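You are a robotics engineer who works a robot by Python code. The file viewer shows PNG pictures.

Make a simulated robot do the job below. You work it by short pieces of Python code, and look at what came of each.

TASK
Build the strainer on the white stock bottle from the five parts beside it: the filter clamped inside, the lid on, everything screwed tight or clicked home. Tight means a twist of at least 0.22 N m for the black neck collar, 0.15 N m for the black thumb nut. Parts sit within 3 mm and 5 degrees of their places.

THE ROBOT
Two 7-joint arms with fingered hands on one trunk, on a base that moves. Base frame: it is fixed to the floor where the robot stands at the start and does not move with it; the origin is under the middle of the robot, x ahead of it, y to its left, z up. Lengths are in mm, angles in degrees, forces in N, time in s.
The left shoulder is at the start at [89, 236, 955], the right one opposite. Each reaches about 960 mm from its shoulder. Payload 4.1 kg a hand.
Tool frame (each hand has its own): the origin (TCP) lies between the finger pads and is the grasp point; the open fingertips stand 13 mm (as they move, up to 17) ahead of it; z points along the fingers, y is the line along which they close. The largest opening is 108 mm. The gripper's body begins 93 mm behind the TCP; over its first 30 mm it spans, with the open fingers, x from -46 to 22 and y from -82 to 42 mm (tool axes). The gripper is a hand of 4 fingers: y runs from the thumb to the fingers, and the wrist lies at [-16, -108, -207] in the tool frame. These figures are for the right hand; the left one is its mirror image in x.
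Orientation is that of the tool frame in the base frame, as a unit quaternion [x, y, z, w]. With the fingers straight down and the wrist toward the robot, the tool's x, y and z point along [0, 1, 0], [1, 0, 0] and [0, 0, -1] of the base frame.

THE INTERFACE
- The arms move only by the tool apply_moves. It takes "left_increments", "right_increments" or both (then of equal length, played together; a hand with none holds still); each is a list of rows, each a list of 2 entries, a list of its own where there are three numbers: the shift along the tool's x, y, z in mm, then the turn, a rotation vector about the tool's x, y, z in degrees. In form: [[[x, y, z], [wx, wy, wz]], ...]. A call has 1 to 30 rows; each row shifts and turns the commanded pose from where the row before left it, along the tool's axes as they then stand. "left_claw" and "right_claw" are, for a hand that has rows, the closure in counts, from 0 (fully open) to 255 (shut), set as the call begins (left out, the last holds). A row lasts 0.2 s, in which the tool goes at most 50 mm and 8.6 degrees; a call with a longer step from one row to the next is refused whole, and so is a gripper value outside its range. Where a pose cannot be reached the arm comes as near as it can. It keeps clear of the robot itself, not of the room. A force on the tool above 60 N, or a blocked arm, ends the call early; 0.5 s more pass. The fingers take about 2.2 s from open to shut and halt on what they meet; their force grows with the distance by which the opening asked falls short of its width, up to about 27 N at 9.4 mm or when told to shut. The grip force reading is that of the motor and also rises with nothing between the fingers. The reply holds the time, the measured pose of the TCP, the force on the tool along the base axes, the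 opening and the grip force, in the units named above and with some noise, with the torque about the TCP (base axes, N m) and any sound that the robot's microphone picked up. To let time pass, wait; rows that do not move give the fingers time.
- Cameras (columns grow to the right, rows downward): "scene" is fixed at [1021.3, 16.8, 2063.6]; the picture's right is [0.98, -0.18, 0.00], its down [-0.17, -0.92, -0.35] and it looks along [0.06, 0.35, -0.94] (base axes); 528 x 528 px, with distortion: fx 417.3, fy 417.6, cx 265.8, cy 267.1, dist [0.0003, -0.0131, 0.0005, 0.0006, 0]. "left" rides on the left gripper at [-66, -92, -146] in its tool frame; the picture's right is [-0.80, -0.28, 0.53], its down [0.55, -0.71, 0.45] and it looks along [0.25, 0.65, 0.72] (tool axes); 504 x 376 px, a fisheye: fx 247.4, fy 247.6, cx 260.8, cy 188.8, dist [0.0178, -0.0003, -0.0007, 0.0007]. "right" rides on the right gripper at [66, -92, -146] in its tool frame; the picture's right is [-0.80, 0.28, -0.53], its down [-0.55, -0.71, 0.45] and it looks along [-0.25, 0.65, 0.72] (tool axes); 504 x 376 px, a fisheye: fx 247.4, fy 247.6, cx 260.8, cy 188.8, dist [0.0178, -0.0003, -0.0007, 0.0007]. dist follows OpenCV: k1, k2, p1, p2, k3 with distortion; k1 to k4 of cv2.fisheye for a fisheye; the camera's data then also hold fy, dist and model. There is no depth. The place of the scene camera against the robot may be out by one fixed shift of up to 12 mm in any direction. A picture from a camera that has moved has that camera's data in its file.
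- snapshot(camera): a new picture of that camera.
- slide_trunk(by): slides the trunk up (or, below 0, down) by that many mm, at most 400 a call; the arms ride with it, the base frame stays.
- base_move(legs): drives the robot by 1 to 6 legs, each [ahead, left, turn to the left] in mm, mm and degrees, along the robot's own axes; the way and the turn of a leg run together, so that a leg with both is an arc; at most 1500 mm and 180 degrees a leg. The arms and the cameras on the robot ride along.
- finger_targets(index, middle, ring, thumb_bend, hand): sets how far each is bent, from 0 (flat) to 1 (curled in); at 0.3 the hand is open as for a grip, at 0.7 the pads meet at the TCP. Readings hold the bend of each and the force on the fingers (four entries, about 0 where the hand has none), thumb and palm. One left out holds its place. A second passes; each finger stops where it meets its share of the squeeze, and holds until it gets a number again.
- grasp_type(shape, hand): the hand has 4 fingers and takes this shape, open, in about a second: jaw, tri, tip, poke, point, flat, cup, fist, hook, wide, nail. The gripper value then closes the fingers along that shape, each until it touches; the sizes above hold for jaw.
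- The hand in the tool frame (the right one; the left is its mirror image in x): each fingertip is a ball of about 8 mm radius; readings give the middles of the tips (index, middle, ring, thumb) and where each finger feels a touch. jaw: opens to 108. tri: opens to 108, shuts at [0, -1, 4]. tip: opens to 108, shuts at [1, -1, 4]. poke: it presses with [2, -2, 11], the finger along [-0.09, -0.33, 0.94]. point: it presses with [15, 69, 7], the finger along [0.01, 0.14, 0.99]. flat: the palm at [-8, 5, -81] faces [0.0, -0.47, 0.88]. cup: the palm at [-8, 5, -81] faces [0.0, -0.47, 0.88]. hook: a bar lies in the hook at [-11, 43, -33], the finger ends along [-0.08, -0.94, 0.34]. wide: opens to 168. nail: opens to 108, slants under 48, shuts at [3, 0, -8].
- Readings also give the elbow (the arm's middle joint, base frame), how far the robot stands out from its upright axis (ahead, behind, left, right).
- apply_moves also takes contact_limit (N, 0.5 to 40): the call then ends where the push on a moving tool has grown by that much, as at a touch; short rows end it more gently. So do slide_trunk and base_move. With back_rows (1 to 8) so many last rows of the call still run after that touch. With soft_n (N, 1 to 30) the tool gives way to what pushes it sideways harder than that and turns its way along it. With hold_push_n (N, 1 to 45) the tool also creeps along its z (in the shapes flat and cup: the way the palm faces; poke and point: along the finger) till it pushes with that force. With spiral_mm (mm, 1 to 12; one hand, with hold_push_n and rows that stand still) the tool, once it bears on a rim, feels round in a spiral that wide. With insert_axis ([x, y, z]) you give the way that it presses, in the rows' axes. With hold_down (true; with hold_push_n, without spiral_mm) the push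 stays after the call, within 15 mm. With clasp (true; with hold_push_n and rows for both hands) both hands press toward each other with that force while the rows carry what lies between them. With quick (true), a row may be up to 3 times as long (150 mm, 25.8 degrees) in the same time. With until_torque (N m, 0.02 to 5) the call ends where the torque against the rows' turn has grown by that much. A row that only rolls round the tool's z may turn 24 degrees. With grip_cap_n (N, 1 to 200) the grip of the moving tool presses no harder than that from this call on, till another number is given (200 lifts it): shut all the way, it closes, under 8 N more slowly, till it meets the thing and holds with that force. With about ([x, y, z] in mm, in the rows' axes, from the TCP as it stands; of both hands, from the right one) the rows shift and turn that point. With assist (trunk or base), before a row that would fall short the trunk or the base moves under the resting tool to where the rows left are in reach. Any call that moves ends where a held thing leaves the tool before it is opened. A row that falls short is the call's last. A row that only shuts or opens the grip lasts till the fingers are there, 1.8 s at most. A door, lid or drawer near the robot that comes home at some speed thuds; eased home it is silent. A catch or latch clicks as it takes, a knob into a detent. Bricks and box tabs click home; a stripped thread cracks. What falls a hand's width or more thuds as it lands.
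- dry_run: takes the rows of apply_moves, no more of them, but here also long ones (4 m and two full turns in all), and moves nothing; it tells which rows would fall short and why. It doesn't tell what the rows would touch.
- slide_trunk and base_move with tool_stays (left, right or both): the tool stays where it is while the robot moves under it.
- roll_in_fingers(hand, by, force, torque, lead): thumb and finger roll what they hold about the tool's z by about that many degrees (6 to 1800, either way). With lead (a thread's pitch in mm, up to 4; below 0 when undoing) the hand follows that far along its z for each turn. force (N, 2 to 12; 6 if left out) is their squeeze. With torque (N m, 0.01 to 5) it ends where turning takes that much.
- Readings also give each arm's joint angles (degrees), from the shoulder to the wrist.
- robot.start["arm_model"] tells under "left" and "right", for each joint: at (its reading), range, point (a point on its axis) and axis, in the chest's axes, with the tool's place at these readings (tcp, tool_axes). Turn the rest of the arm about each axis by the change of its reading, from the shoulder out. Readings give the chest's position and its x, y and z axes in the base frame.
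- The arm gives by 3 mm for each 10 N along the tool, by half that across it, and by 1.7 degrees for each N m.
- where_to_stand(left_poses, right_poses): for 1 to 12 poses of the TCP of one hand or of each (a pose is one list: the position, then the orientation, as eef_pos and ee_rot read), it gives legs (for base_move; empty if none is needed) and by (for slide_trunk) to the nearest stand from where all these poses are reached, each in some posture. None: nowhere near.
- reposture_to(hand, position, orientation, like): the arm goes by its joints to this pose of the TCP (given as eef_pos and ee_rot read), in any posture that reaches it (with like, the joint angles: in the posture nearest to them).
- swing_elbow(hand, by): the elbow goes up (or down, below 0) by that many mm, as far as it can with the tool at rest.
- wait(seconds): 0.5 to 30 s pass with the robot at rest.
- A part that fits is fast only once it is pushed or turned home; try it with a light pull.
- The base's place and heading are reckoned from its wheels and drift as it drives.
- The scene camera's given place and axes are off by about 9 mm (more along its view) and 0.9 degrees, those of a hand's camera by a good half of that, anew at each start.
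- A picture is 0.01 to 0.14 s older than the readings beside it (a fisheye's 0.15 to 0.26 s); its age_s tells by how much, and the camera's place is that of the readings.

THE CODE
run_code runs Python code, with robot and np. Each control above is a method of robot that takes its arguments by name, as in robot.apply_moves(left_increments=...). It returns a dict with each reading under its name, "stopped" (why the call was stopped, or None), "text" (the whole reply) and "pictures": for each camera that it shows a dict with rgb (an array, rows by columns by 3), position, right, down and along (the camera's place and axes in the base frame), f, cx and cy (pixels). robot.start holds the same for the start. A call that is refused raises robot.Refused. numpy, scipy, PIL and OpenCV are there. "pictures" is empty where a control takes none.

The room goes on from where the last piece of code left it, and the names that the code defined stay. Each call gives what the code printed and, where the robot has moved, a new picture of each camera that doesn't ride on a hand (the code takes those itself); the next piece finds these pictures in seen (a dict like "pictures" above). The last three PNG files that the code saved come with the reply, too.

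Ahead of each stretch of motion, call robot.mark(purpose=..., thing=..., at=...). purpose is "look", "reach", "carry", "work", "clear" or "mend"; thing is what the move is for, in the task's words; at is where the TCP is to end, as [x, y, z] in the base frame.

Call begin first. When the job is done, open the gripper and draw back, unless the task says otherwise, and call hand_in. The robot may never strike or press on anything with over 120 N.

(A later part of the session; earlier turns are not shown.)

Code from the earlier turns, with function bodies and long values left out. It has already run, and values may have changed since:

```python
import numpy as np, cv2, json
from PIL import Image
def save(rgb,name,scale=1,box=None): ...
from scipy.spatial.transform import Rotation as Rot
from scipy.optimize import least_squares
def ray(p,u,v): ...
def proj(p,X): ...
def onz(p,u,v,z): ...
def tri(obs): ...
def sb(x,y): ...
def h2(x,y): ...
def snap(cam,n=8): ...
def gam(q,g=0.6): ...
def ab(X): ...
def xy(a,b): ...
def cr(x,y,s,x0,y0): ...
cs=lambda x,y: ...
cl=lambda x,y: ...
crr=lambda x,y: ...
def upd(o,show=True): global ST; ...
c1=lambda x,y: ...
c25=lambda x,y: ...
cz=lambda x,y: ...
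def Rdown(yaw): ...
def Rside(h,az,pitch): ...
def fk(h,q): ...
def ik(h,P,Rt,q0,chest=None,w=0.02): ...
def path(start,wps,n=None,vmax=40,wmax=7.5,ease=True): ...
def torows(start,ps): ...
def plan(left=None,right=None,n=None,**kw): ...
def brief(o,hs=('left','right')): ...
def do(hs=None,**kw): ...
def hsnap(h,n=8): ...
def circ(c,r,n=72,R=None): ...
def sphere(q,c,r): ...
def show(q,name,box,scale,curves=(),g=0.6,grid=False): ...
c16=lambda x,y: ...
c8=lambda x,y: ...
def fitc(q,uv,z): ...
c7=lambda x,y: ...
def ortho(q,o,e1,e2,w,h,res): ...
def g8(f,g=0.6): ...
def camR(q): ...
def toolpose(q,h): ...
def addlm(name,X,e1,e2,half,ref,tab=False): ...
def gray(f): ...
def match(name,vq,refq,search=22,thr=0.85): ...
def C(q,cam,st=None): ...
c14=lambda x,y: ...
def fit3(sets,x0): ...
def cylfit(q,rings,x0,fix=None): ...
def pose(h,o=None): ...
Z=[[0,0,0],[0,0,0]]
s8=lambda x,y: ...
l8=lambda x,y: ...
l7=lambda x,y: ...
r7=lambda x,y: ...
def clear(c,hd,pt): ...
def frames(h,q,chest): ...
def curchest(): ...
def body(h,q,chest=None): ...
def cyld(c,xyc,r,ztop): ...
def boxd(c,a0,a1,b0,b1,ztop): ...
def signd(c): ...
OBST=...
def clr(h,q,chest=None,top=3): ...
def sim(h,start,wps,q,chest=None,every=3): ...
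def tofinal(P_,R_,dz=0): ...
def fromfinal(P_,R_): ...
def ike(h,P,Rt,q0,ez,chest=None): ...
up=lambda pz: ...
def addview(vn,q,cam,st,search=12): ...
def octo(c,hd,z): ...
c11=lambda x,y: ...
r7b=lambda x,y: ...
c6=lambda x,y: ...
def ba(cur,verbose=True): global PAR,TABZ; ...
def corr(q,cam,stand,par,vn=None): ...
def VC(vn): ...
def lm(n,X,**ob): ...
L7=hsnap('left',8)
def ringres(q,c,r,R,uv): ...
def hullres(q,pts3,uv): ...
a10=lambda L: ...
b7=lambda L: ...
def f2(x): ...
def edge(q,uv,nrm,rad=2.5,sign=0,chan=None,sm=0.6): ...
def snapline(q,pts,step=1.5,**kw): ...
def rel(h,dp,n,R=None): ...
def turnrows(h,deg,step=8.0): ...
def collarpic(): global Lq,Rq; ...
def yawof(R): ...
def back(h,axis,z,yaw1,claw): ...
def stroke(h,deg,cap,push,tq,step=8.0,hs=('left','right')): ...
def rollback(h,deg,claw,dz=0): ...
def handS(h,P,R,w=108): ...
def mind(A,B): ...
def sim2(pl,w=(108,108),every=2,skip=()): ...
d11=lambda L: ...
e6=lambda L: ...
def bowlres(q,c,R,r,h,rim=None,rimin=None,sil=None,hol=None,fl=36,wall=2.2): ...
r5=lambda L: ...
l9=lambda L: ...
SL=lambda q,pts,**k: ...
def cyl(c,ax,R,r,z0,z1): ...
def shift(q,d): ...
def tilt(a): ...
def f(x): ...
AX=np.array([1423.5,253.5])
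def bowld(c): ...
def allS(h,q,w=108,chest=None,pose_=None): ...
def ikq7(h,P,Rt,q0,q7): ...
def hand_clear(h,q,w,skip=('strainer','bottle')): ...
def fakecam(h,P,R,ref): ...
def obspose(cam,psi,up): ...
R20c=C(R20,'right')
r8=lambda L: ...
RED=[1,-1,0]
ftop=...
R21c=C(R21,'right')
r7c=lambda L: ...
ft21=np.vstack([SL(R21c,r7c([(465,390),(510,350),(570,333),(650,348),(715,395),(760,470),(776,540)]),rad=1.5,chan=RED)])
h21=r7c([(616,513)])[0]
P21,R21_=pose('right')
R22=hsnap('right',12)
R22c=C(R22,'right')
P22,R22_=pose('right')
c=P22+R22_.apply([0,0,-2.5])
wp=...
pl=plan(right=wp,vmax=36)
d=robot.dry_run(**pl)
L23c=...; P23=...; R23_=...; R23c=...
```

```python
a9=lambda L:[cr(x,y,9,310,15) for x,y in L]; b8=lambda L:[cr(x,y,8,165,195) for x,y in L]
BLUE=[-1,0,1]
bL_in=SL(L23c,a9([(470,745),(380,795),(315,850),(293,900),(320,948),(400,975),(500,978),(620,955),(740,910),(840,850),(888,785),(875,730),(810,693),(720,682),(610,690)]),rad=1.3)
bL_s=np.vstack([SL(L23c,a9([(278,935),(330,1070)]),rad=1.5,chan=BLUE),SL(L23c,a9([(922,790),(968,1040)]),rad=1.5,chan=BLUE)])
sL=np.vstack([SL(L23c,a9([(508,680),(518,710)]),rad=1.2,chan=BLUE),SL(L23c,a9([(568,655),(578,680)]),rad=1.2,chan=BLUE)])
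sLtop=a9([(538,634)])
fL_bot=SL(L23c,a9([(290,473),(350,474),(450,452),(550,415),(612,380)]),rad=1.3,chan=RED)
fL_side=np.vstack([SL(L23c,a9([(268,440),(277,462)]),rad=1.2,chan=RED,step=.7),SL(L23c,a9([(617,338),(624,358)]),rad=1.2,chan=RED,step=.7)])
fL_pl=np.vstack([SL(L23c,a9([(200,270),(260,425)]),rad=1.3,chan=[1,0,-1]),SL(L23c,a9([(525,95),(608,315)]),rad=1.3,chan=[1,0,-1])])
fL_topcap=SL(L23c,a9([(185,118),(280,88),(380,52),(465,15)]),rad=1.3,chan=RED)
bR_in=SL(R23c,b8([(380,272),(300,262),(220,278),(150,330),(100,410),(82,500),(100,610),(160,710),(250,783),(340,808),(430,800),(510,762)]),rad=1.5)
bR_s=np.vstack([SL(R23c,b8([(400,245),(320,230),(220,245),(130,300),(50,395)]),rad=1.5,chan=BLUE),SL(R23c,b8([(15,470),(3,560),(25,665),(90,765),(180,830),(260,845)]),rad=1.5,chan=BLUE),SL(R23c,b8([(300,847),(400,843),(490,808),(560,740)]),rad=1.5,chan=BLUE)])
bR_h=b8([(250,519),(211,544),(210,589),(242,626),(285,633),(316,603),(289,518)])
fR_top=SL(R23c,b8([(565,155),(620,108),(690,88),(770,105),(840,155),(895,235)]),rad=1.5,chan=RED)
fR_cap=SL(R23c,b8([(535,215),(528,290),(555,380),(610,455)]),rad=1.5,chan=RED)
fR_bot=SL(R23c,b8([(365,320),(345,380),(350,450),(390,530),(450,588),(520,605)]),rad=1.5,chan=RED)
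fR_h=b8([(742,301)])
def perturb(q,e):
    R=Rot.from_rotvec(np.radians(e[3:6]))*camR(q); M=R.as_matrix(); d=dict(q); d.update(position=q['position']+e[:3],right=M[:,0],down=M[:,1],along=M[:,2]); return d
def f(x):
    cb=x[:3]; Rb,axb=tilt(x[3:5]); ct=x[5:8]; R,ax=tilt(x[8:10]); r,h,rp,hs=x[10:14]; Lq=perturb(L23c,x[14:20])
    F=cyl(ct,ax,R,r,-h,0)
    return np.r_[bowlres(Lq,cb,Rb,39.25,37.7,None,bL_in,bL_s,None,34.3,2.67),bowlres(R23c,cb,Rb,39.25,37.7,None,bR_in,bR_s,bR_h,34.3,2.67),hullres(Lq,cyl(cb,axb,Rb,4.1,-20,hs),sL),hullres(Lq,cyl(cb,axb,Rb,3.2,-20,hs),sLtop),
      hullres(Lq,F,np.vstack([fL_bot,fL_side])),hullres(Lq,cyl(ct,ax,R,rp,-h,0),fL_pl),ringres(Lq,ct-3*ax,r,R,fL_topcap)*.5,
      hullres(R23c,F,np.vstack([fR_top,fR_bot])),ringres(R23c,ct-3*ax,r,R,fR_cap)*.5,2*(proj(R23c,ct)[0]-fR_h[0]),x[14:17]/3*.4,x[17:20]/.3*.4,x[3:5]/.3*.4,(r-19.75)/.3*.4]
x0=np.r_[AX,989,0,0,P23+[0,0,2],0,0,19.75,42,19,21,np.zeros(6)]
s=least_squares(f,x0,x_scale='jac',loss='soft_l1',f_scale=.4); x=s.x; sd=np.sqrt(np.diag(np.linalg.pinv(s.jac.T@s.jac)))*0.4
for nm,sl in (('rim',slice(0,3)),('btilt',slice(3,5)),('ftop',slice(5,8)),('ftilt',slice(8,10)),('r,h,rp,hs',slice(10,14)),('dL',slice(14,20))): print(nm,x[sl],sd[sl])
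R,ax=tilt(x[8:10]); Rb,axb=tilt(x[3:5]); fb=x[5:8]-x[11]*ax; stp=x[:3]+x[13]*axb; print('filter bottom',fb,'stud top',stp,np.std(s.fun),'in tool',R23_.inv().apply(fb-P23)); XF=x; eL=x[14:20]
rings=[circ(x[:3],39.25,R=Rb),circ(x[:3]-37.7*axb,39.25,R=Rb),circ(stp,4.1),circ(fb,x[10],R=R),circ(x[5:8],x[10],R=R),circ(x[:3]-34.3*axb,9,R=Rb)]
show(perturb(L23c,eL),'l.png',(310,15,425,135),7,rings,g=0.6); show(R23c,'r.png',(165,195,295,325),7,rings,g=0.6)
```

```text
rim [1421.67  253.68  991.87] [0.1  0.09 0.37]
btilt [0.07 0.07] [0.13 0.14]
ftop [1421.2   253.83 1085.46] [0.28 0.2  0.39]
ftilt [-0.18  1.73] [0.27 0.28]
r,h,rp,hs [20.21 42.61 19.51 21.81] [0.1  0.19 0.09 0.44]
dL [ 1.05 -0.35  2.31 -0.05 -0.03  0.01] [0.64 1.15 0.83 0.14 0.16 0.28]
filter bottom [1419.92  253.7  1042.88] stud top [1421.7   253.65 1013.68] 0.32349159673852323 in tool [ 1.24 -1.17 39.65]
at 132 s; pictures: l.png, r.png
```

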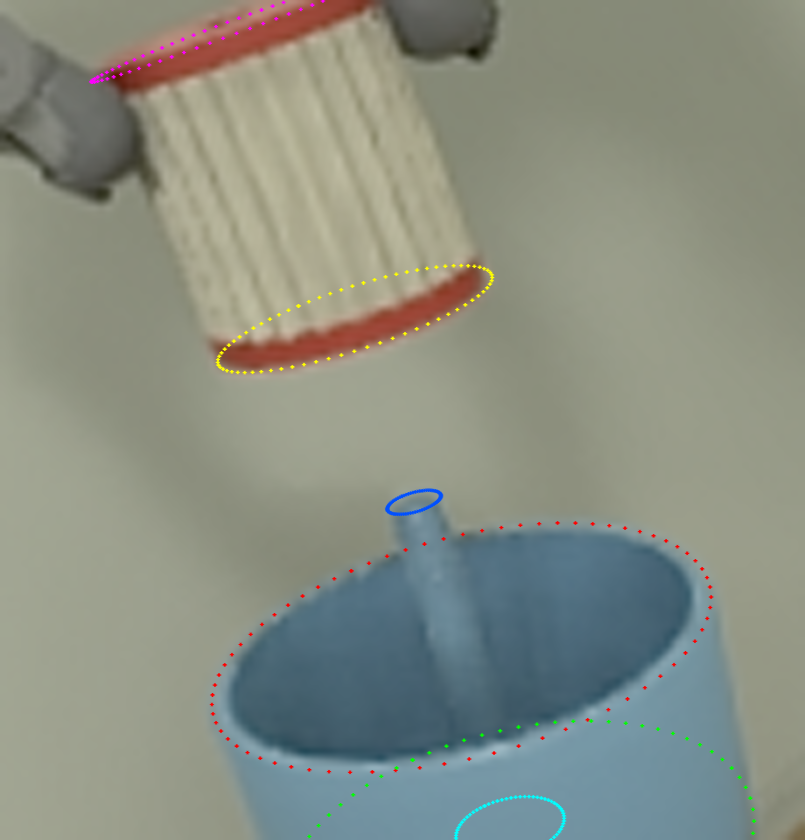

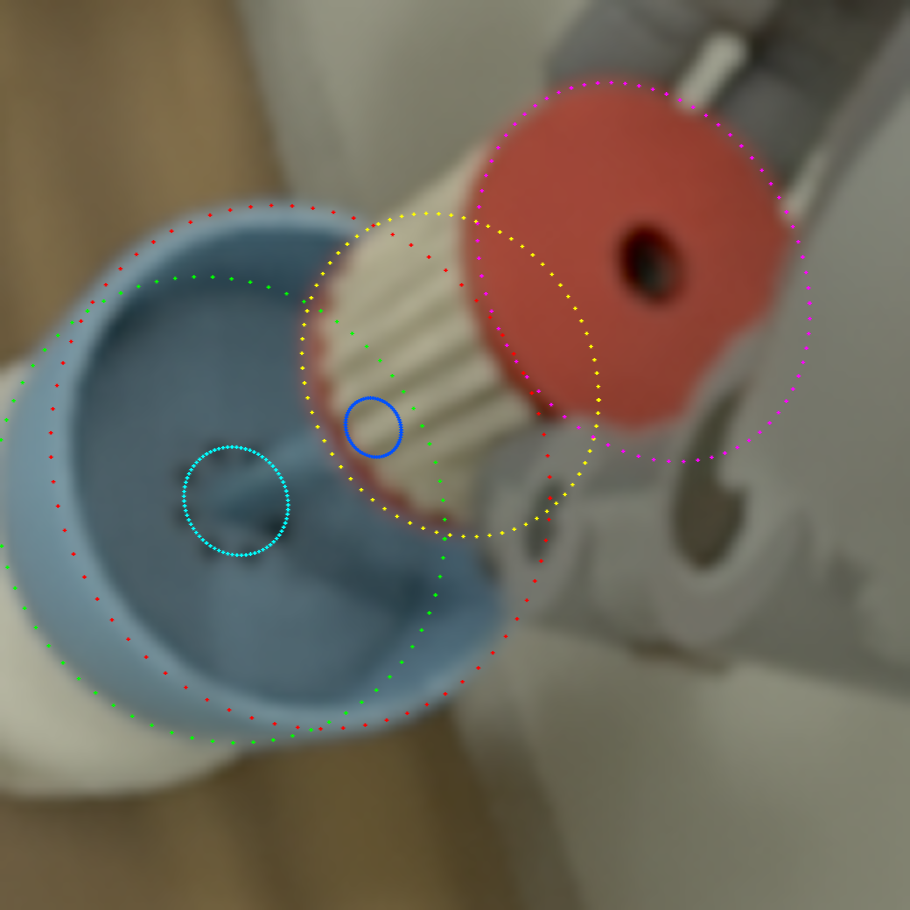

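```python
Y=[.299,.587,.114]
def SL(q,pts,**k):
    k['chan']=Y; return snapline(q,pts,**k)
bL_in=SL(L23c,a9([(470,745),(380,795),(315,850),(293,900),(320,948),(400,975),(500,978),(620,955),(740,910),(840,850),(888,785),(875,730),(810,693),(720,682),(610,690)]),rad=1.3)
bL_s=np.vstack([SL(L23c,a9([(290,965),(330,1070)]),rad=1.2),SL(L23c,a9([(930,830),(968,1040)]),rad=1.2)])
sL=np.vstack([SL(L23c,a9([(507,670),(516,705)]),rad=1.2),SL(L23c,a9([(568,655),(578,680)]),rad=1.2)])
fL_bot=SL(L23c,a9([(290,473),(350,474),(450,452),(550,415),(612,380)]),rad=1.3)
fL_side=np.vstack([SL(L23c,a9([(270,445),(277,462)]),rad=1.2,step=.7),SL(L23c,a9([(618,342),(624,358)]),rad=1.2,step=.7)])
fL_pl=np.vstack([SL(L23c,a9([(200,270),(260,425)]),rad=1.0),SL(L23c,a9([(525,95),(608,315)]),rad=1.0)])
fL_topcap=SL(L23c,a9([(185,118),(280,88),(380,52),(465,15)]),rad=1.3)
bR_in=SL(R23c,b8([(380,272),(300,262),(220,278),(150,330),(100,410),(82,500),(100,610),(160,710),(250,783),(340,808),(430,800),(510,762)]),rad=1.5)
bR_s=np.vstack([SL(R23c,b8([(300,230),(220,245),(130,300),(50,395)]),rad=1.5),SL(R23c,b8([(5,590),(25,665),(90,765),(180,830),(260,845)]),rad=1.5),SL(R23c,b8([(300,847),(400,843),(490,808)]),rad=1.5)])
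fR_top=SL(R23c,b8([(565,155),(615,112)]),rad=1.5)
fR_cap=SL(R23c,b8([(545,190),(530,240),(528,290),(555,380),(610,455)]),rad=1.5)
fR_bot=SL(R23c,b8([(350,360),(345,400),(350,450),(390,530),(450,588),(520,605)]),rad=1.0)
fR_pl=SL(R23c,b8([(430,245),(535,175)]),rad=1.2)
def f(x):
    cb=x[:3]; Rb,axb=tilt(x[3:5]); ct=x[5:8]; R,ax=tilt(x[8:10]); r,h,rp,hs=x[10:14]; Lq=perturb(L23c,x[14:20])
    F=cyl(ct,ax,R,r,-h,0)
    return np.r_[bowlres(Lq,cb,Rb,39.25,37.7,None,bL_in,bL_s,None,34.3,2.67),bowlres(R23c,cb,Rb,39.25,37.7,None,bR_in,bR_s,bR_h,34.3,2.67),hullres(Lq,cyl(cb,axb,Rb,4.1,-20,hs),sL),hullres(Lq,cyl(cb,axb,Rb,3.2,-20,hs),sLtop),
      hullres(Lq,F,np.vstack([fL_bot,fL_side])),hullres(Lq,cyl(ct,ax,R,rp,-h,0),fL_pl),ringres(Lq,ct-3*ax,r,R,fL_topcap)*.5,hullres(R23c,cyl(ct,ax,R,rp,-h,0),fR_pl),
      hullres(R23c,F,fR_top),hullres(R23c,F,fR_bot)*.4,ringres(R23c,ct-3*ax,r,R,fR_cap),2*(proj(R23c,ct)[0]-fR_h[0]),x[14:17]/3*.4,x[17:20]/.3*.4,x[3:5]/.3*.4,(r-19.75)/.3*.4]
s=least_squares(f,XF,x_scale='jac',loss='soft_l1',f_scale=.4); x=s.x; sd=np.sqrt(np.diag(np.linalg.pinv(s.jac.T@s.jac)))*0.4
for nm,sl in (('rim',slice(0,3)),('btilt',slice(3,5)),('ftop',slice(5,8)),('ftilt',slice(8,10)),('r,h,rp,hs',slice(10,14)),('dL',slice(14,20))): print(nm,x[sl],sd[sl])
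R,ax=tilt(x[8:10]); Rb,axb=tilt(x[3:5]); fb=x[5:8]-x[11]*ax; stp=x[:3]+x[13]*axb; print('filter bottom',fb,'stud top',stp,np.std(s.fun),'in tool',R23_.inv().apply(fb-P23)); XF=x; eL=x[14:20]
rings=[circ(x[:3],39.25,R=Rb),circ(x[:3]-37.7*axb,39.25,R=Rb),circ(stp,4.1),circ(fb,x[10],R=R),circ(x[5:8],x[10],R=R),circ(x[:3]-34.3*axb,9,R=Rb)]
def luma(q): d=dict(q); y=q['f32']@np.array(Y); d['f32']=np.stack([y]*3,2); return d
show(luma(perturb(L23c,eL)),'l.png',(310,15,425,135),7,rings,g=0.6); show(luma(R23c),'r.png',(165,195,295,325),7,rings,g=0.6)
```

```text
rim [1421.76  253.77  991.19] [0.12 0.11 0.48]
btilt [-0.12  0.34] [0.14 0.18]
ftop [1420.67  253.96 1084.73] [0.27 0.23 0.55]
ftilt [0.63 0.85] [0.27 0.38]
r,h,rp,hs [19.46 42.45 19.26 21.78] [0.14 0.2  0.1  0.44]
dL [ 1.75 -0.11  2.06 -0.14  0.14  0.01] [0.69 1.16 0.99 0.15 0.19 0.28]
filter bottom [1420.04  254.43 1042.28] stud top [1421.89  253.81 1012.96] 0.30403770465426033 in tool [ 1.37 -0.44 40.25]
at 132 s; pictures: l.png, r.png
```

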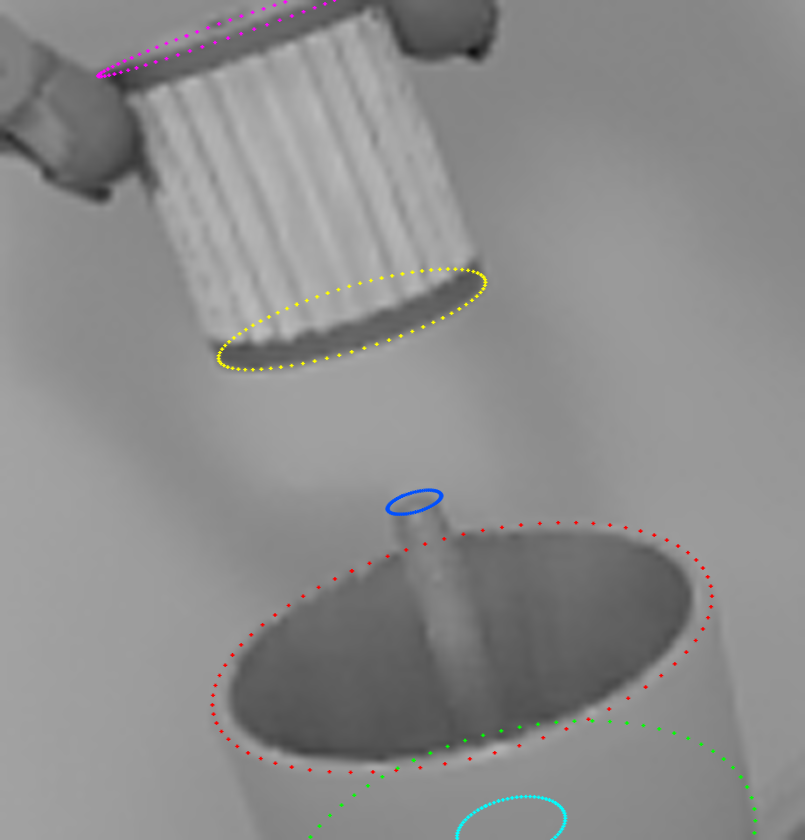

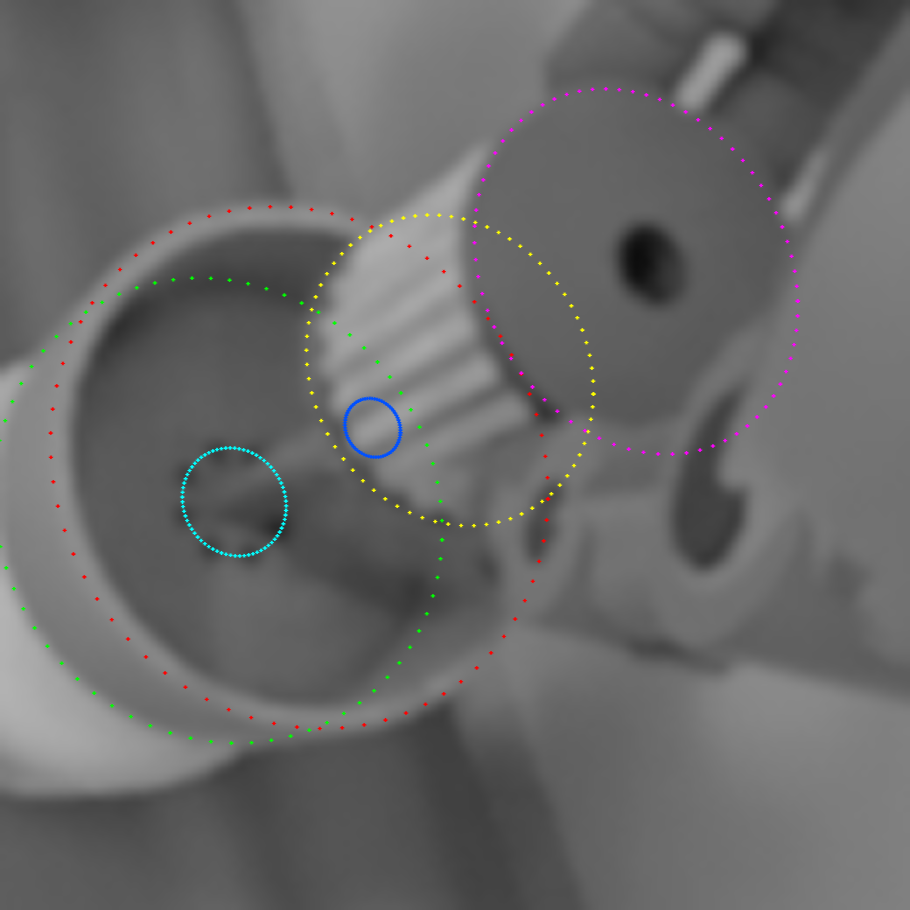

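```python
fm=np.array([1420.3,254.15,1063.]); fm_t=R23_.inv().apply(fm-P23); Rn_=Rot.from_rotvec(np.radians([-0.3,-0.6,0]))*R23_
tg=np.array([1421.8,253.8,1063-24.])-Rn_.apply(fm_t)
o=do(**plan(right=[(tg,Rn_)],vmax=9))
L24=hsnap('left',16); R24=hsnap('right',16); L24c=perturb(C(L24,'left'),eL); R24c=C(R24,'right'); P24,R24_=pose('right'); print(P24,tg,P24+R24_.apply(fm_t))
SA=np.array([1421.8,253.8]); c=np.r_[SA,1042.3-24]
rings=[circ(np.r_[SA,991.2],39.25),circ(np.r_[SA,991.2-37.7],39.25),circ(np.r_[SA,1013],4.1),circ(c,19.5),circ(c+[0,0,42.45],19.5),circ(np.r_[SA,991.2-34.3],9),circ(c+[0,0,42.45],4.3)]
show(luma(L24c),'l.png',(315,30,425,135),9,rings,g=0.6); show(luma(R24c),'r.png',(165,195,295,325),8,rings,g=0.6)
```

```text
t 133.5 stopped: None
right [1423.1  252.  1057. ] yaw 69.9 z [0.014, -0.0, -1.0] F [-0.4, 0.5, 0.2] T [-0.01, 0.01, 0.03] w 31.7 grip 6.5 ff [3.5, 3.6, 0.0, 0.0, 6.9, 0.0]
   q [75.6, 33.1, -45.2, 79.5, 90.3, -77.0, -23.3] elbow [1104.8, -16.3, 1165.6] tips [[9.2, 22.5, 4.2], [-10.3, 22.9, 5.2], [-26.5, -4.7, -71.1], [-2.1, -26.1, 2.7]]
  > right_touch: [[6.8, 16.2, 4.2], [-8.0, 16.7, 5.5], -, [-0.4, -20.5, 3.1]]
  > right joints allow a turn about the tool's z of: [180.0, -50.0]
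[1422.59  253.39 1057.58] [1422.52  254.11 1058.55] [1421.8   253.15 1038.03]
at 134 s; pictures: scene, l.png, r.png
```

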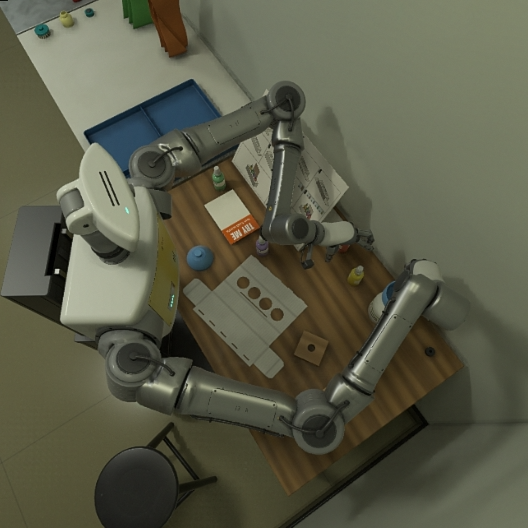

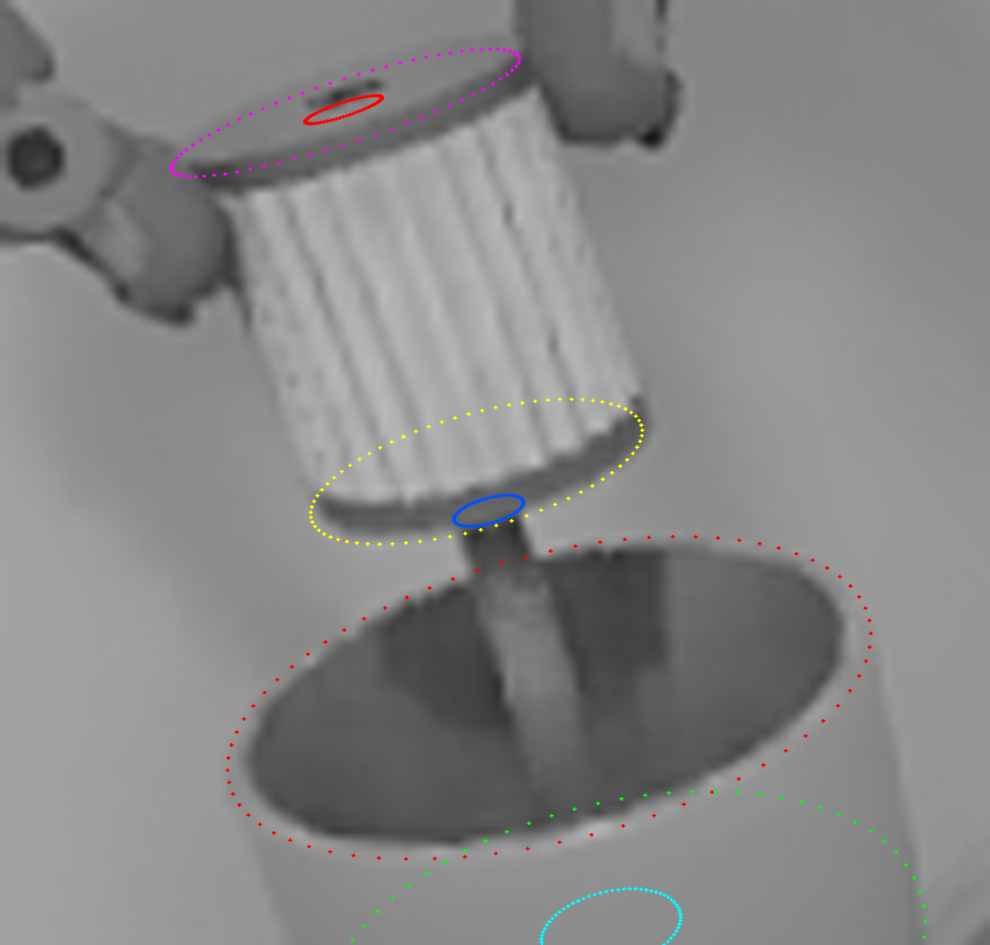

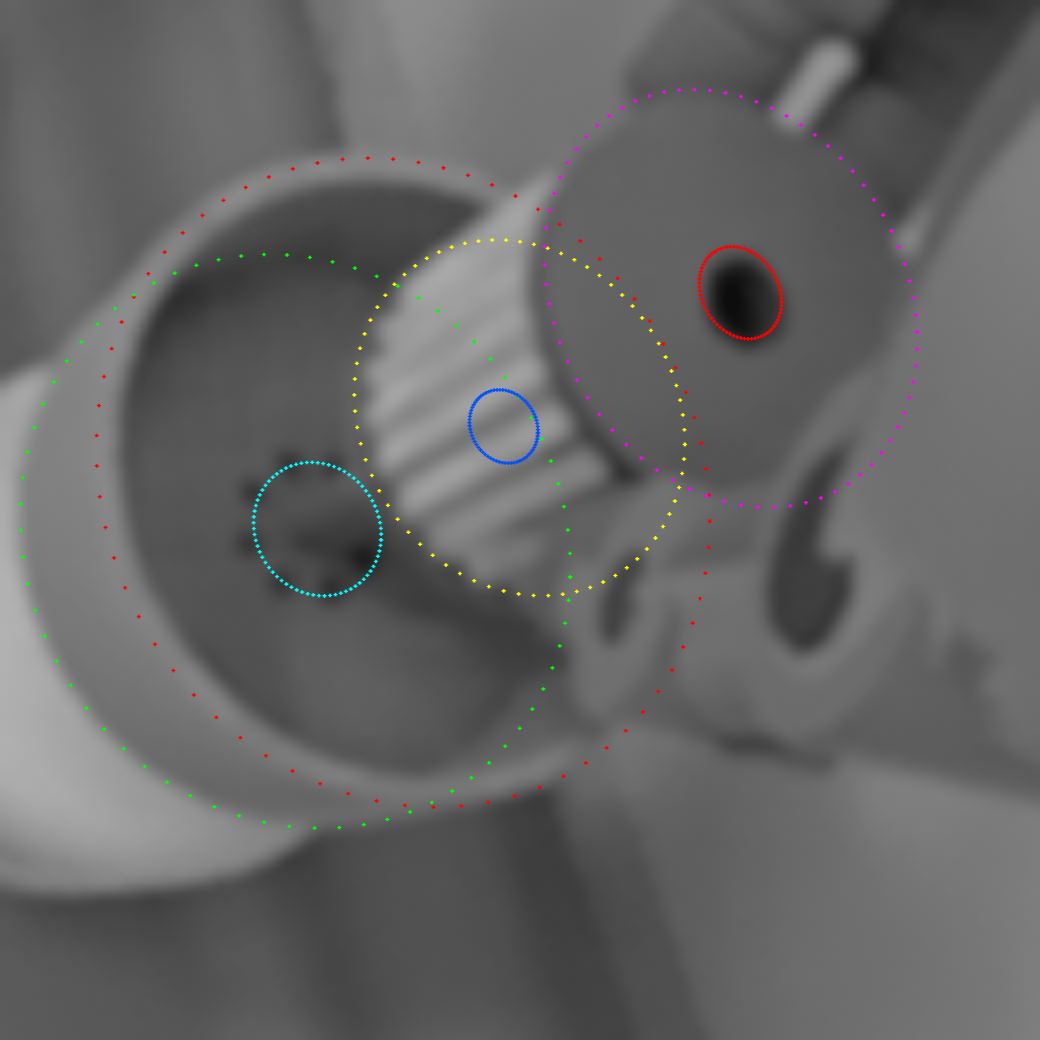

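```python
o=do(right_increments=rel('right',[0.1,1.0,-3],1)+rel('right',[0,0,-20],8),contact_limit=2)
L25=hsnap('left',12); R25=hsnap('right',12); L25c=perturb(C(L25,'left'),eL); R25c=C(R25,'right'); P25,R25_=pose('right'); print(P25,P25-P24)
c=np.r_[SA,1019.6+(P25-P24)[2]]
rings=[circ(np.r_[SA,991.2],39.25),circ(np.r_[SA,991.2-37.7],39.25),circ(np.r_[SA,1013],4.1),circ(c,19.5),circ(c+[0,0,42.45],19.5),circ(np.r_[SA,991.2-34.3],9),circ(c+[0,0,42.45],4.3)]
show(luma(L25c),'l.png',(315,40,425,145),8,rings,g=0.6); show(luma(R25c),'r.png',(165,185,305,325),6,rings,g=0.6)
```

```text
t 135.8 stopped: None
right [1423.4  253.6 1034.9] yaw 69.9 z [0.014, -0.0, -1.0] F [-0.6, -0.3, 0.1] T [0.01, 0.03, 0.03] w 32.1 grip 6.8 ff [3.3, 3.8, 0.0, 0.0, 6.7, 0.1]
   q [73.8, 32.6, -45.8, 79.8, 89.1, -75.7, -23.9] elbow [1102.4, -15.9, 1155.3] tips [[9.2, 22.5, 4.2], [-10.3, 22.9, 5.2], [-26.5, -4.7, -71.1], [-2.1, -26.1, 2.7]]
  > right_touch: [[7.1, 16.7, 3.7], [-8.1, 16.7, 4.6], -, [-0.2, -20.5, 2.7]]
  > right joints allow a turn about the tool's z of: [180.0, -50.0]
[1423.14  253.69 1034.91] [  0.55   0.3  -22.66]
at 136 s; pictures: scene, l.png, r.png
```

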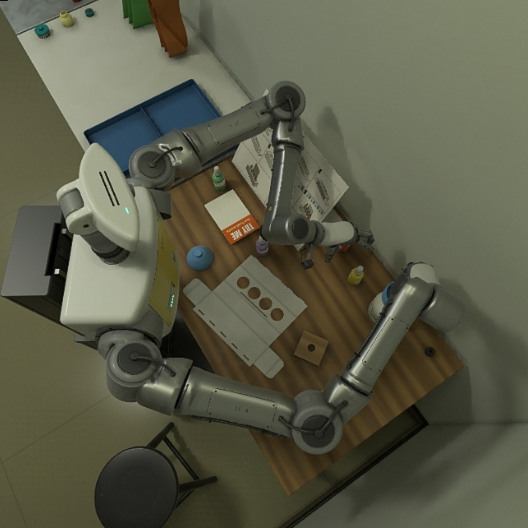

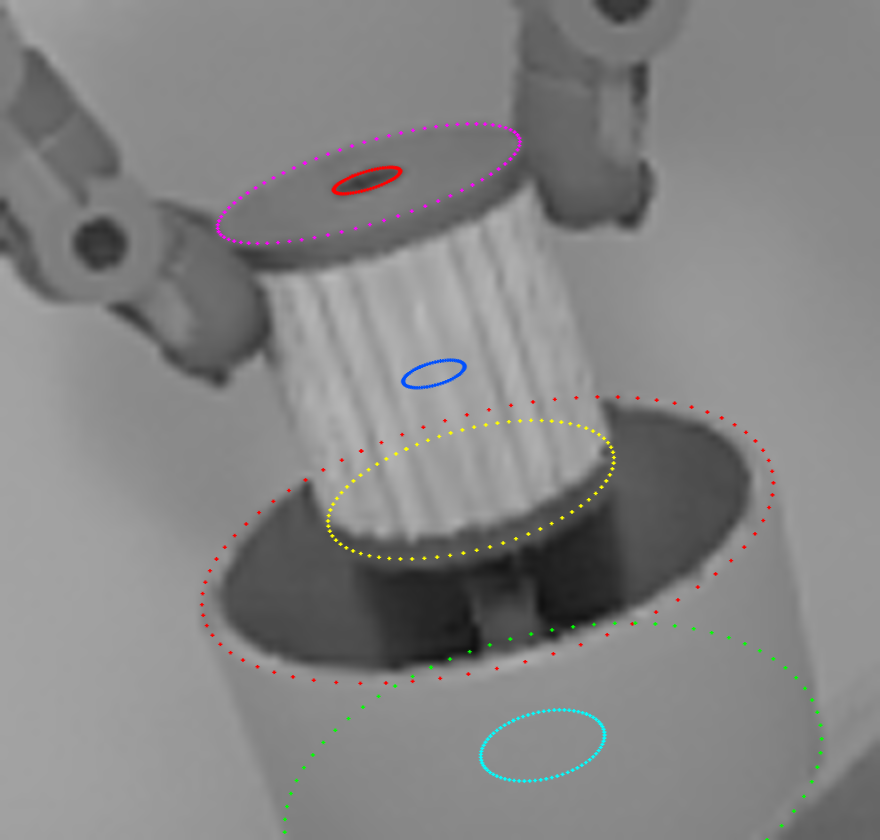

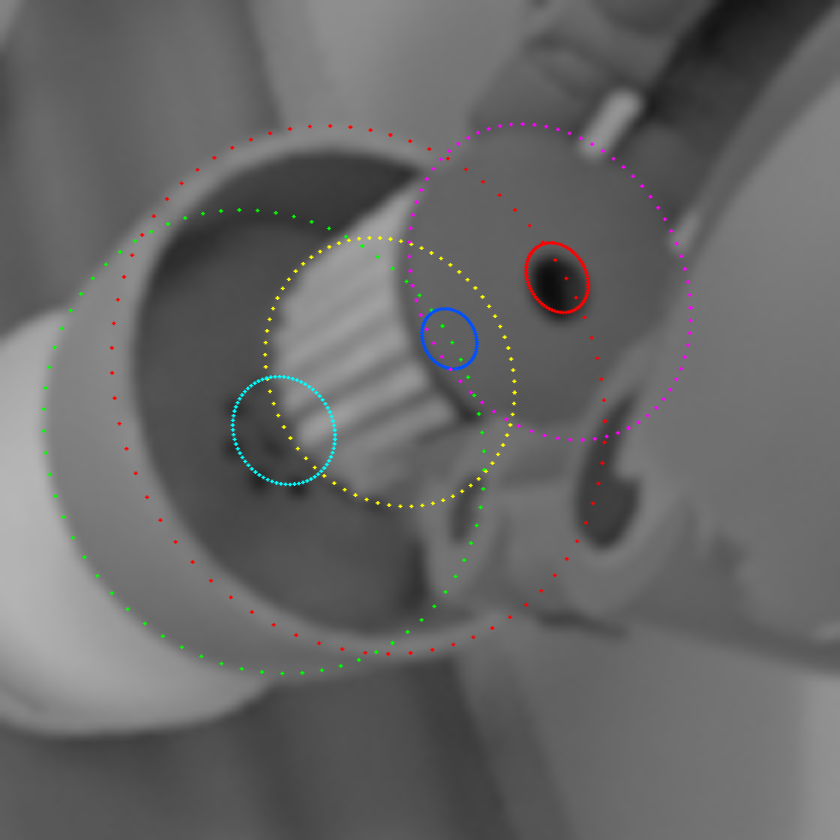

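```python
o=do(right_increments=rel('right',[-0.3,0,-29.5],9),contact_limit=2)
L26=hsnap('left',12); L26c=perturb(C(L26,'left'),eL); P26,R26_=pose('right'); print(P26,P26-P24)
c=np.r_[SA,1019.6+(P26-P24)[2]]
rings=[circ(np.r_[SA,991.2],39.25),circ(np.r_[SA,991.2-37.7],39.25),circ(np.r_[SA,1013],4.1),circ(c+[0,0,42.45],19.5)]
show(L26c,'l.png',(315,50,425,155),9,rings,g=0.6)
```

```text
t 138.1 stopped: None
right [1423.7  254.3 1005.1] yaw 69.9 z [0.014, -0.0, -1.0] F [0.1, 0.5, -0.7] T [0.03, 0.01, 0.02] w 31.7 grip 6.7 ff [3.4, 3.6, 0.1, 0.0, 6.3, 0.0]
   q [71.4, 32.0, -46.6, 79.8, 87.5, -73.9, -25.0] elbow [1099.1, -16.0, 1137.1] tips [[9.1, 21.9, 4.8], [-8.8, 22.3, 5.2], [-26.5, -4.7, -71.1], [-2.1, -26.1, 2.7]]
  > right_touch: [[7.1, 16.8, 5.1], [-8.0, 17.6, 3.7], -, [0.1, -21.2, 2.9]]
  > right joints allow a turn about the tool's z of: [190.0, -50.0]
[1424.01  253.43 1006.29] [  1.42   0.05 -51.29]
at 138 s; pictures: scene, l.png
```

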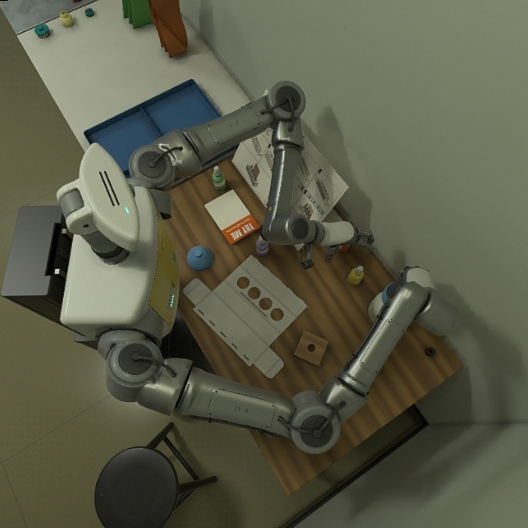

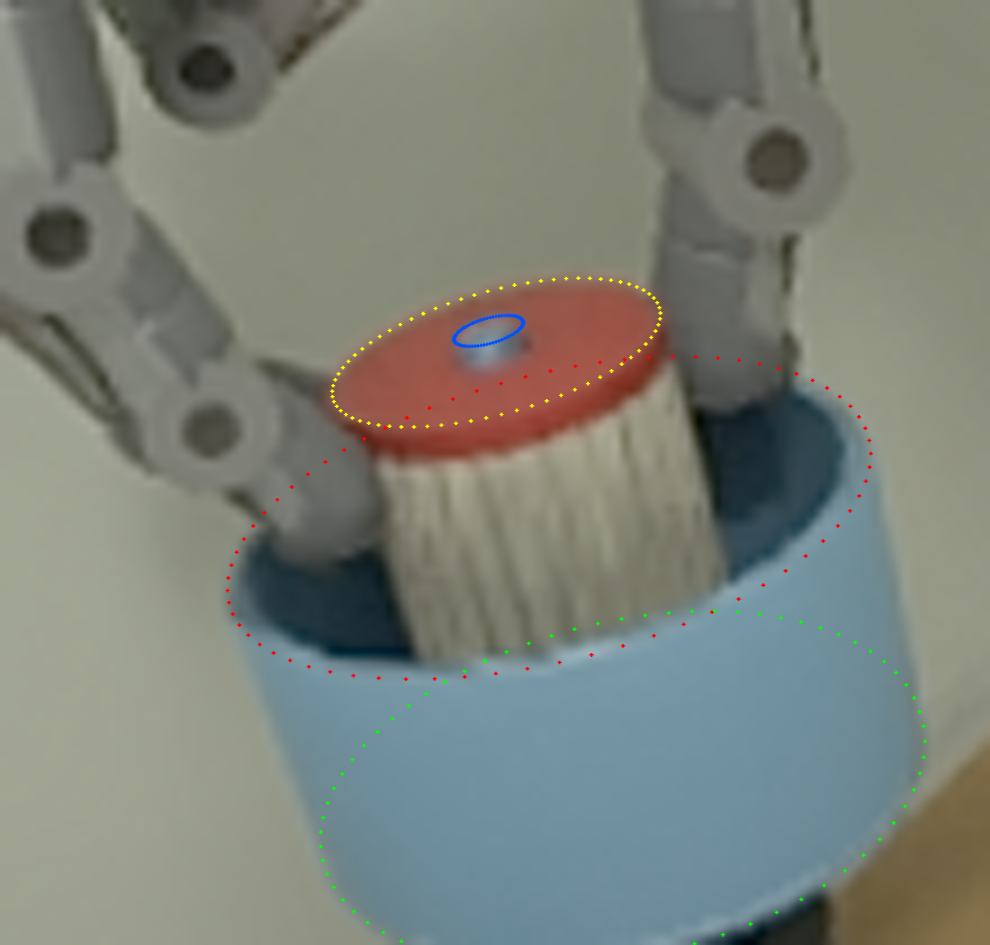

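```python
Nt=np.array([1527.5,108.,811.])
OBST['filter']=lambda c:cyld(c,SA,20,1000)
wp=[([P26[0],P26[1],1036],R26_),([1475,175,1035],Rdown(48)),([1520,116,960],Rdown(24)),([Nt[0],Nt[1],880],Rdown(15))]
pl=plan(right=wp,vmax=32); pl['right_increments']=[Z]+pl['right_increments']
st=sim2(pl,w=(105,46),every=2); d=robot.dry_run(**pl); print(d['text'][:200])
d2=robot.dry_run(right_increments=pl['right_increments']+[[[0,0,68],[0,0,0]]]); print(d2['text'][:300])
q,e,_=ik('right',[Nt[0],Nt[1],812],Rdown(15),st['right'][2]); print(q,e,clr('right',q))
```

```text
0 LR 97 | r [1424  253 1006] q[ 72  31 -47  78  88 -74 -26] elbz 1137 [('filter', 2), ('strainer', 3)]
2 LR 108 | r [1426  251 1036] q[ 74  32 -46  79  87 -75 -22] elbz 1152 [('strainer', 22), ('filter', 23)]
4 LR 174 | r [1460  198 1035] q[ 74  34 -46  74  83 -72 -15] elbz 1157 [('strainer', 35), ('filter', 37)]
6 LR 233 | r [1491  153 1024] q[ 74  35 -47  69  78 -69  -8] elbz 1156 [('wall', 41), ('strainer', 69)]
8 LR 244 | r [1516  121  976] q[ 71  33 -50  64  69 -63   2] elbz 1134 [('wall', 35), ('strainer', 110)]
10 LR 230 | r [1525  111  925] q[ 68  31 -52  61  62 -58  10] elbz 1107 [('wall', 32), ('strainer', 94)]
12 LR 217 | r [1528  108  880] q[ 65  28 -53  59  57 -55  15] elbz 1085 [('wall', 31), ('strainer', 57)]
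every row is in reach
right fingertips at the last pose, as now bent (base frame): [[1546.0, 123.0, 875.0], [1551.0, 106.0, 874.0], [1530.0, 82.0, 950.0], [1501.0, 100.0, 876.0]]
every row is in reach
right fingertips at the last pose, as now bent (base frame): [[1546.0, 123.0, 807.0], [1551.0, 105.0, 806.0], [1530.0, 81.0, 882.0], [1502.0, 99.0, 808.0]]
[ 62.47  24.2  -55.    50.42  56.85 -47.71  11.5 ] 0.0034928974904065544 [('strainer', 42), ('filter', 61), ('bottle', 67)]
at 138 s; pictures: scene
```

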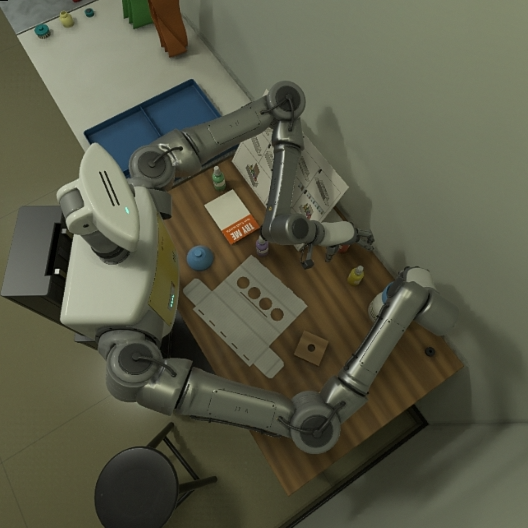

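```python
wp=[([P26[0],P26[1],1036],R26_),([1475,175,1035],Rdown(50)),([1520,116,960],Rdown(29)),([Nt[0],Nt[1],870],Rdown(22))]
pl=plan(right=wp,vmax=32); pl['right_increments']=[Z]+pl['right_increments']
d=robot.dry_run(right_increments=pl['right_increments']+[[[0,0,58],[0,0,0]]]); print(d['text'][:40])
if 'every row is in reach' in d['text']:
    robot.mark(purpose='reach',thing='black thumb nut',at=[float(Nt[0]),float(Nt[1]),814.])
    o=do(**pl,right_claw=150)
    L27=hsnap('left',12); R27=hsnap('right',16); L27c=perturb(C(L27,'left'),eL); R27c=C(R27,'right'); P27,R27_=pose('right'); print(P27)
    rings=[circ(np.r_[SA,991.2],39.25),circ(np.r_[SA,991.2-37.7],39.25),circ(np.r_[SA,1013],4.1),circ(np.r_[SA,999.4],19.5),circ(Nt,14.5)]
    show(L27c,'l.png',(325,50,470,180),8,rings,g=0.6); show(R27c,'r.png',(180,170,300,310),7,[circ(Nt,14.5),circ(Nt-[0,0,10],14.5)],g=0.5)
```

```text
every row is in reach
right fingertips a
t 142.0 stopped: None
right [1525.9  107.3  868.2] yaw 22.3 z [0.0, 0.0, -1.0] F [0.3, -0.3, 1.6] T [0.02, 0.01, 0.02] w 42.9 grip 0.0 ff [0.0, 0.1, 0.0, 0.0, 0.0, 0.1]
   q [64.3, 28.3, -51.2, 57.0, 62.3, -53.9, 3.3] elbow [1089.3, -3.4, 1082.3] tips [[8.2, 29.9, 5.2], [-9.4, 29.6, 4.8], [-26.9, -6.7, -59.1], [-3.6, -30.5, 3.3]]
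  > right joints allow a turn about the tool's z of: [80.0, -20.0]
[1526.01  108.3   868.25]
at 142 s; pictures: scene, l.png, r.png
```

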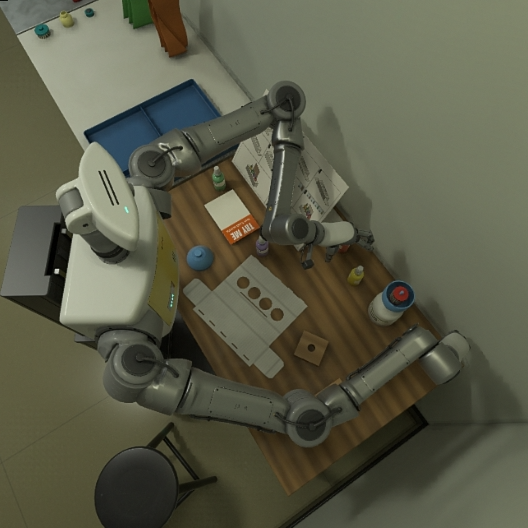

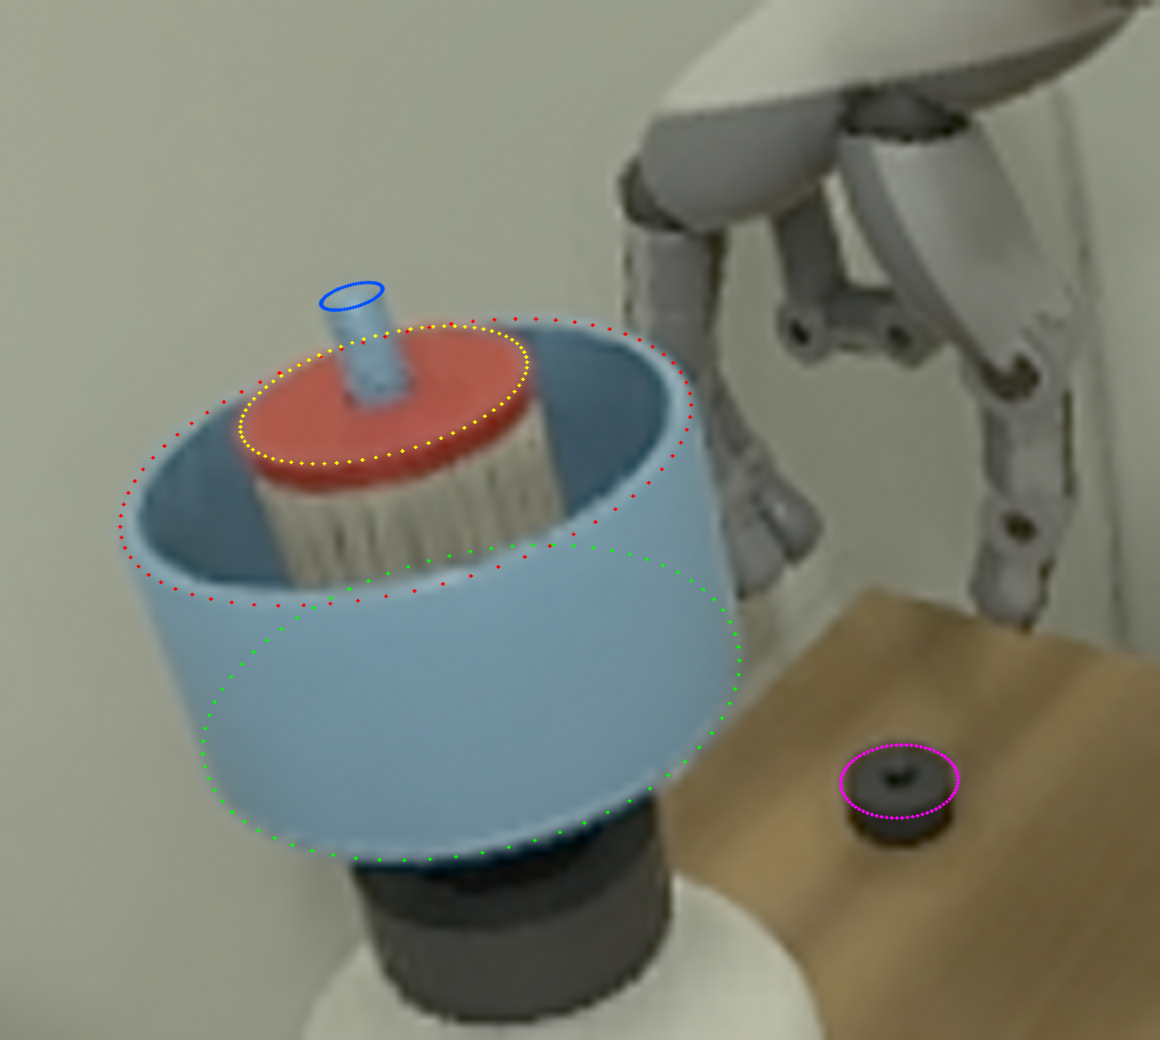

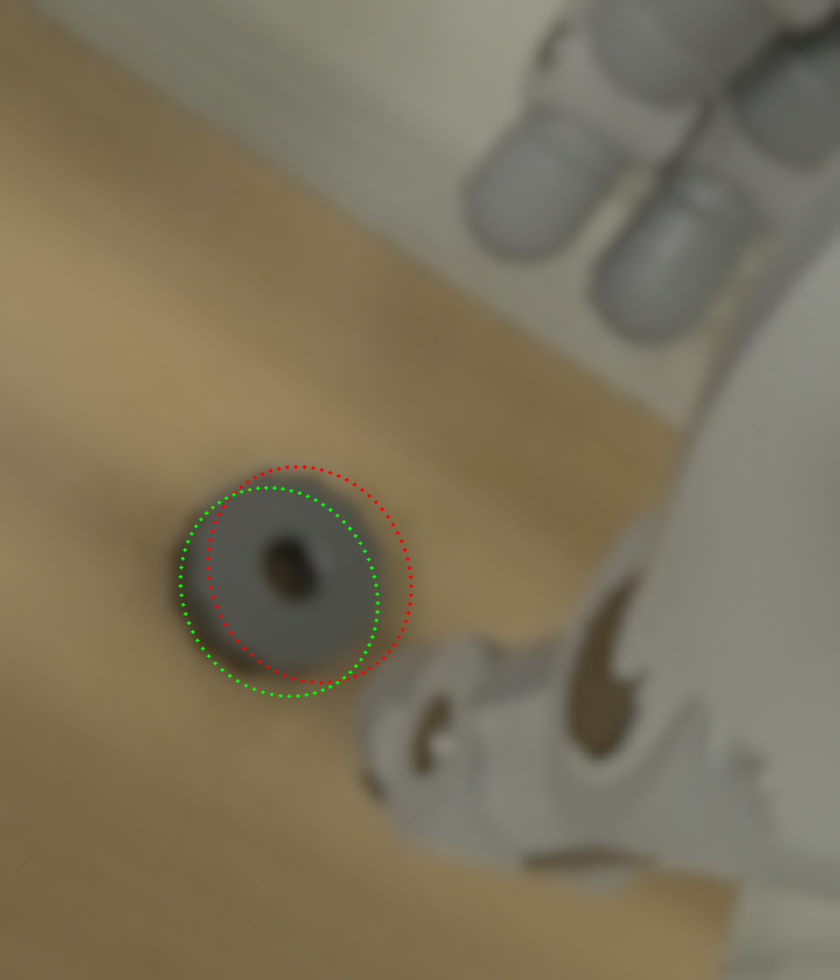

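```python
L7c=C(L7,'left')
A=np.hstack([cv2.resize(gam(luma(q),0.5)[y-17:y+17,x-17:x+17],None,fx=13,fy=13,interpolation=cv2.INTER_CUBIC) for q,x,y in ((L7,458,214),(L27,437,149),(R27,220,252))]); Image.fromarray(A).save('a.png')
```

```text
at 142 s; pictures: a.png
```

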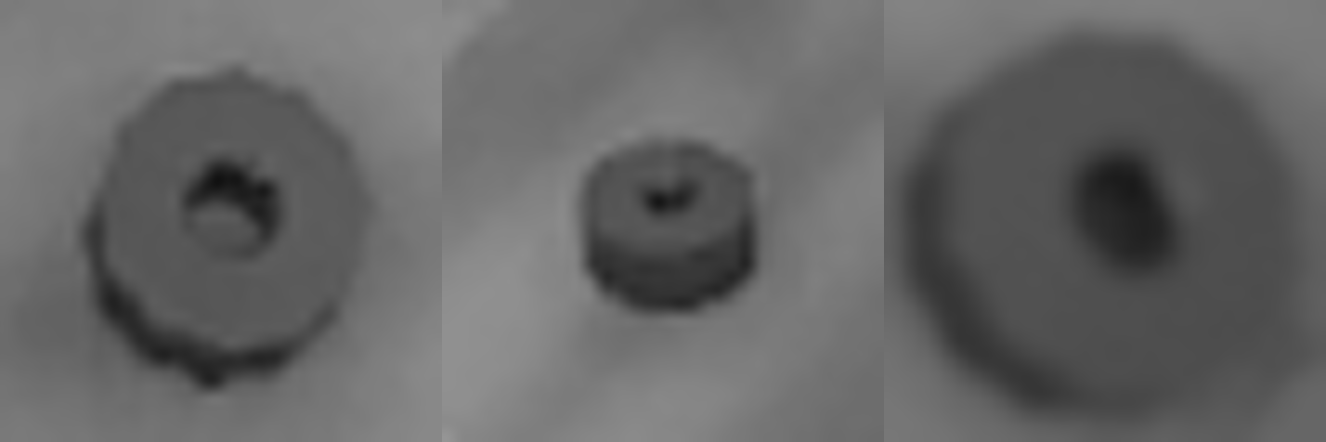

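```python
p3=lambda L:[cr(x-884,y,13,203,235) for x,y in L]
ntop=p3([(1000,85),(1075,28),(1160,32),(1235,85),(1285,170),(1305,260),(945,190),(960,270),(1010,350)])
for z in (809,812,815): print(z,fitc(R27c,ntop,z),onz(R27c,*p3([(1135,208)])[0],z))
nc=(fitc(R27c,ntop,812)[0]+onz(R27c,*p3([(1135,208)])[0],812)[:2])/2
o=do(**plan(right=[([nc[0],nc[1],826],Rdown(22))],vmax=16))
R28=hsnap('right',12); R28c=C(R28,'right'); P28,R28_=pose('right'); print(P28)
show(R28c,'r.png',(200,175,300,300),8,[circ(np.r_[nc,812],13.5),circ(np.r_[nc,800.5],13.5)],g=0.5)
```

```text
809 (array([1526.58,  109.61]), np.float64(27.5), 0.38) [1527.33  109.76  809.  ]
812 (array([1525. ,  109.9]), np.float64(27.1), 0.37) [1525.74  110.05  812.  ]
815 (array([1523.43,  110.19]), np.float64(26.7), 0.37) [1524.15  110.34  815.  ]
t 143.4 stopped: None
right [1526.7  109.9  825.6] yaw 21.9 z [0.0, 0.0, -1.0] F [-1.3, -0.3, -0.2] T [0.0, -0.04, 0.04] w 42.9 grip 0.1 ff [0.0, 0.0, 0.1, 0.1, 0.0, 0.1]
   q [63.3, 25.6, -53.5, 51.7, 62.9, -49.3, 1.7] elbow [1089.6, 12.2, 1069.1] tips [[8.2, 29.9, 5.2], [-9.4, 29.6, 4.8], [-26.9, -6.7, -59.1], [-3.6, -30.5, 3.3]]
  > right joints allow a turn about the tool's z of: [80.0, -10.0]
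[1527.41  111.13  825.85]
at 143 s; pictures: scene, r.png
```

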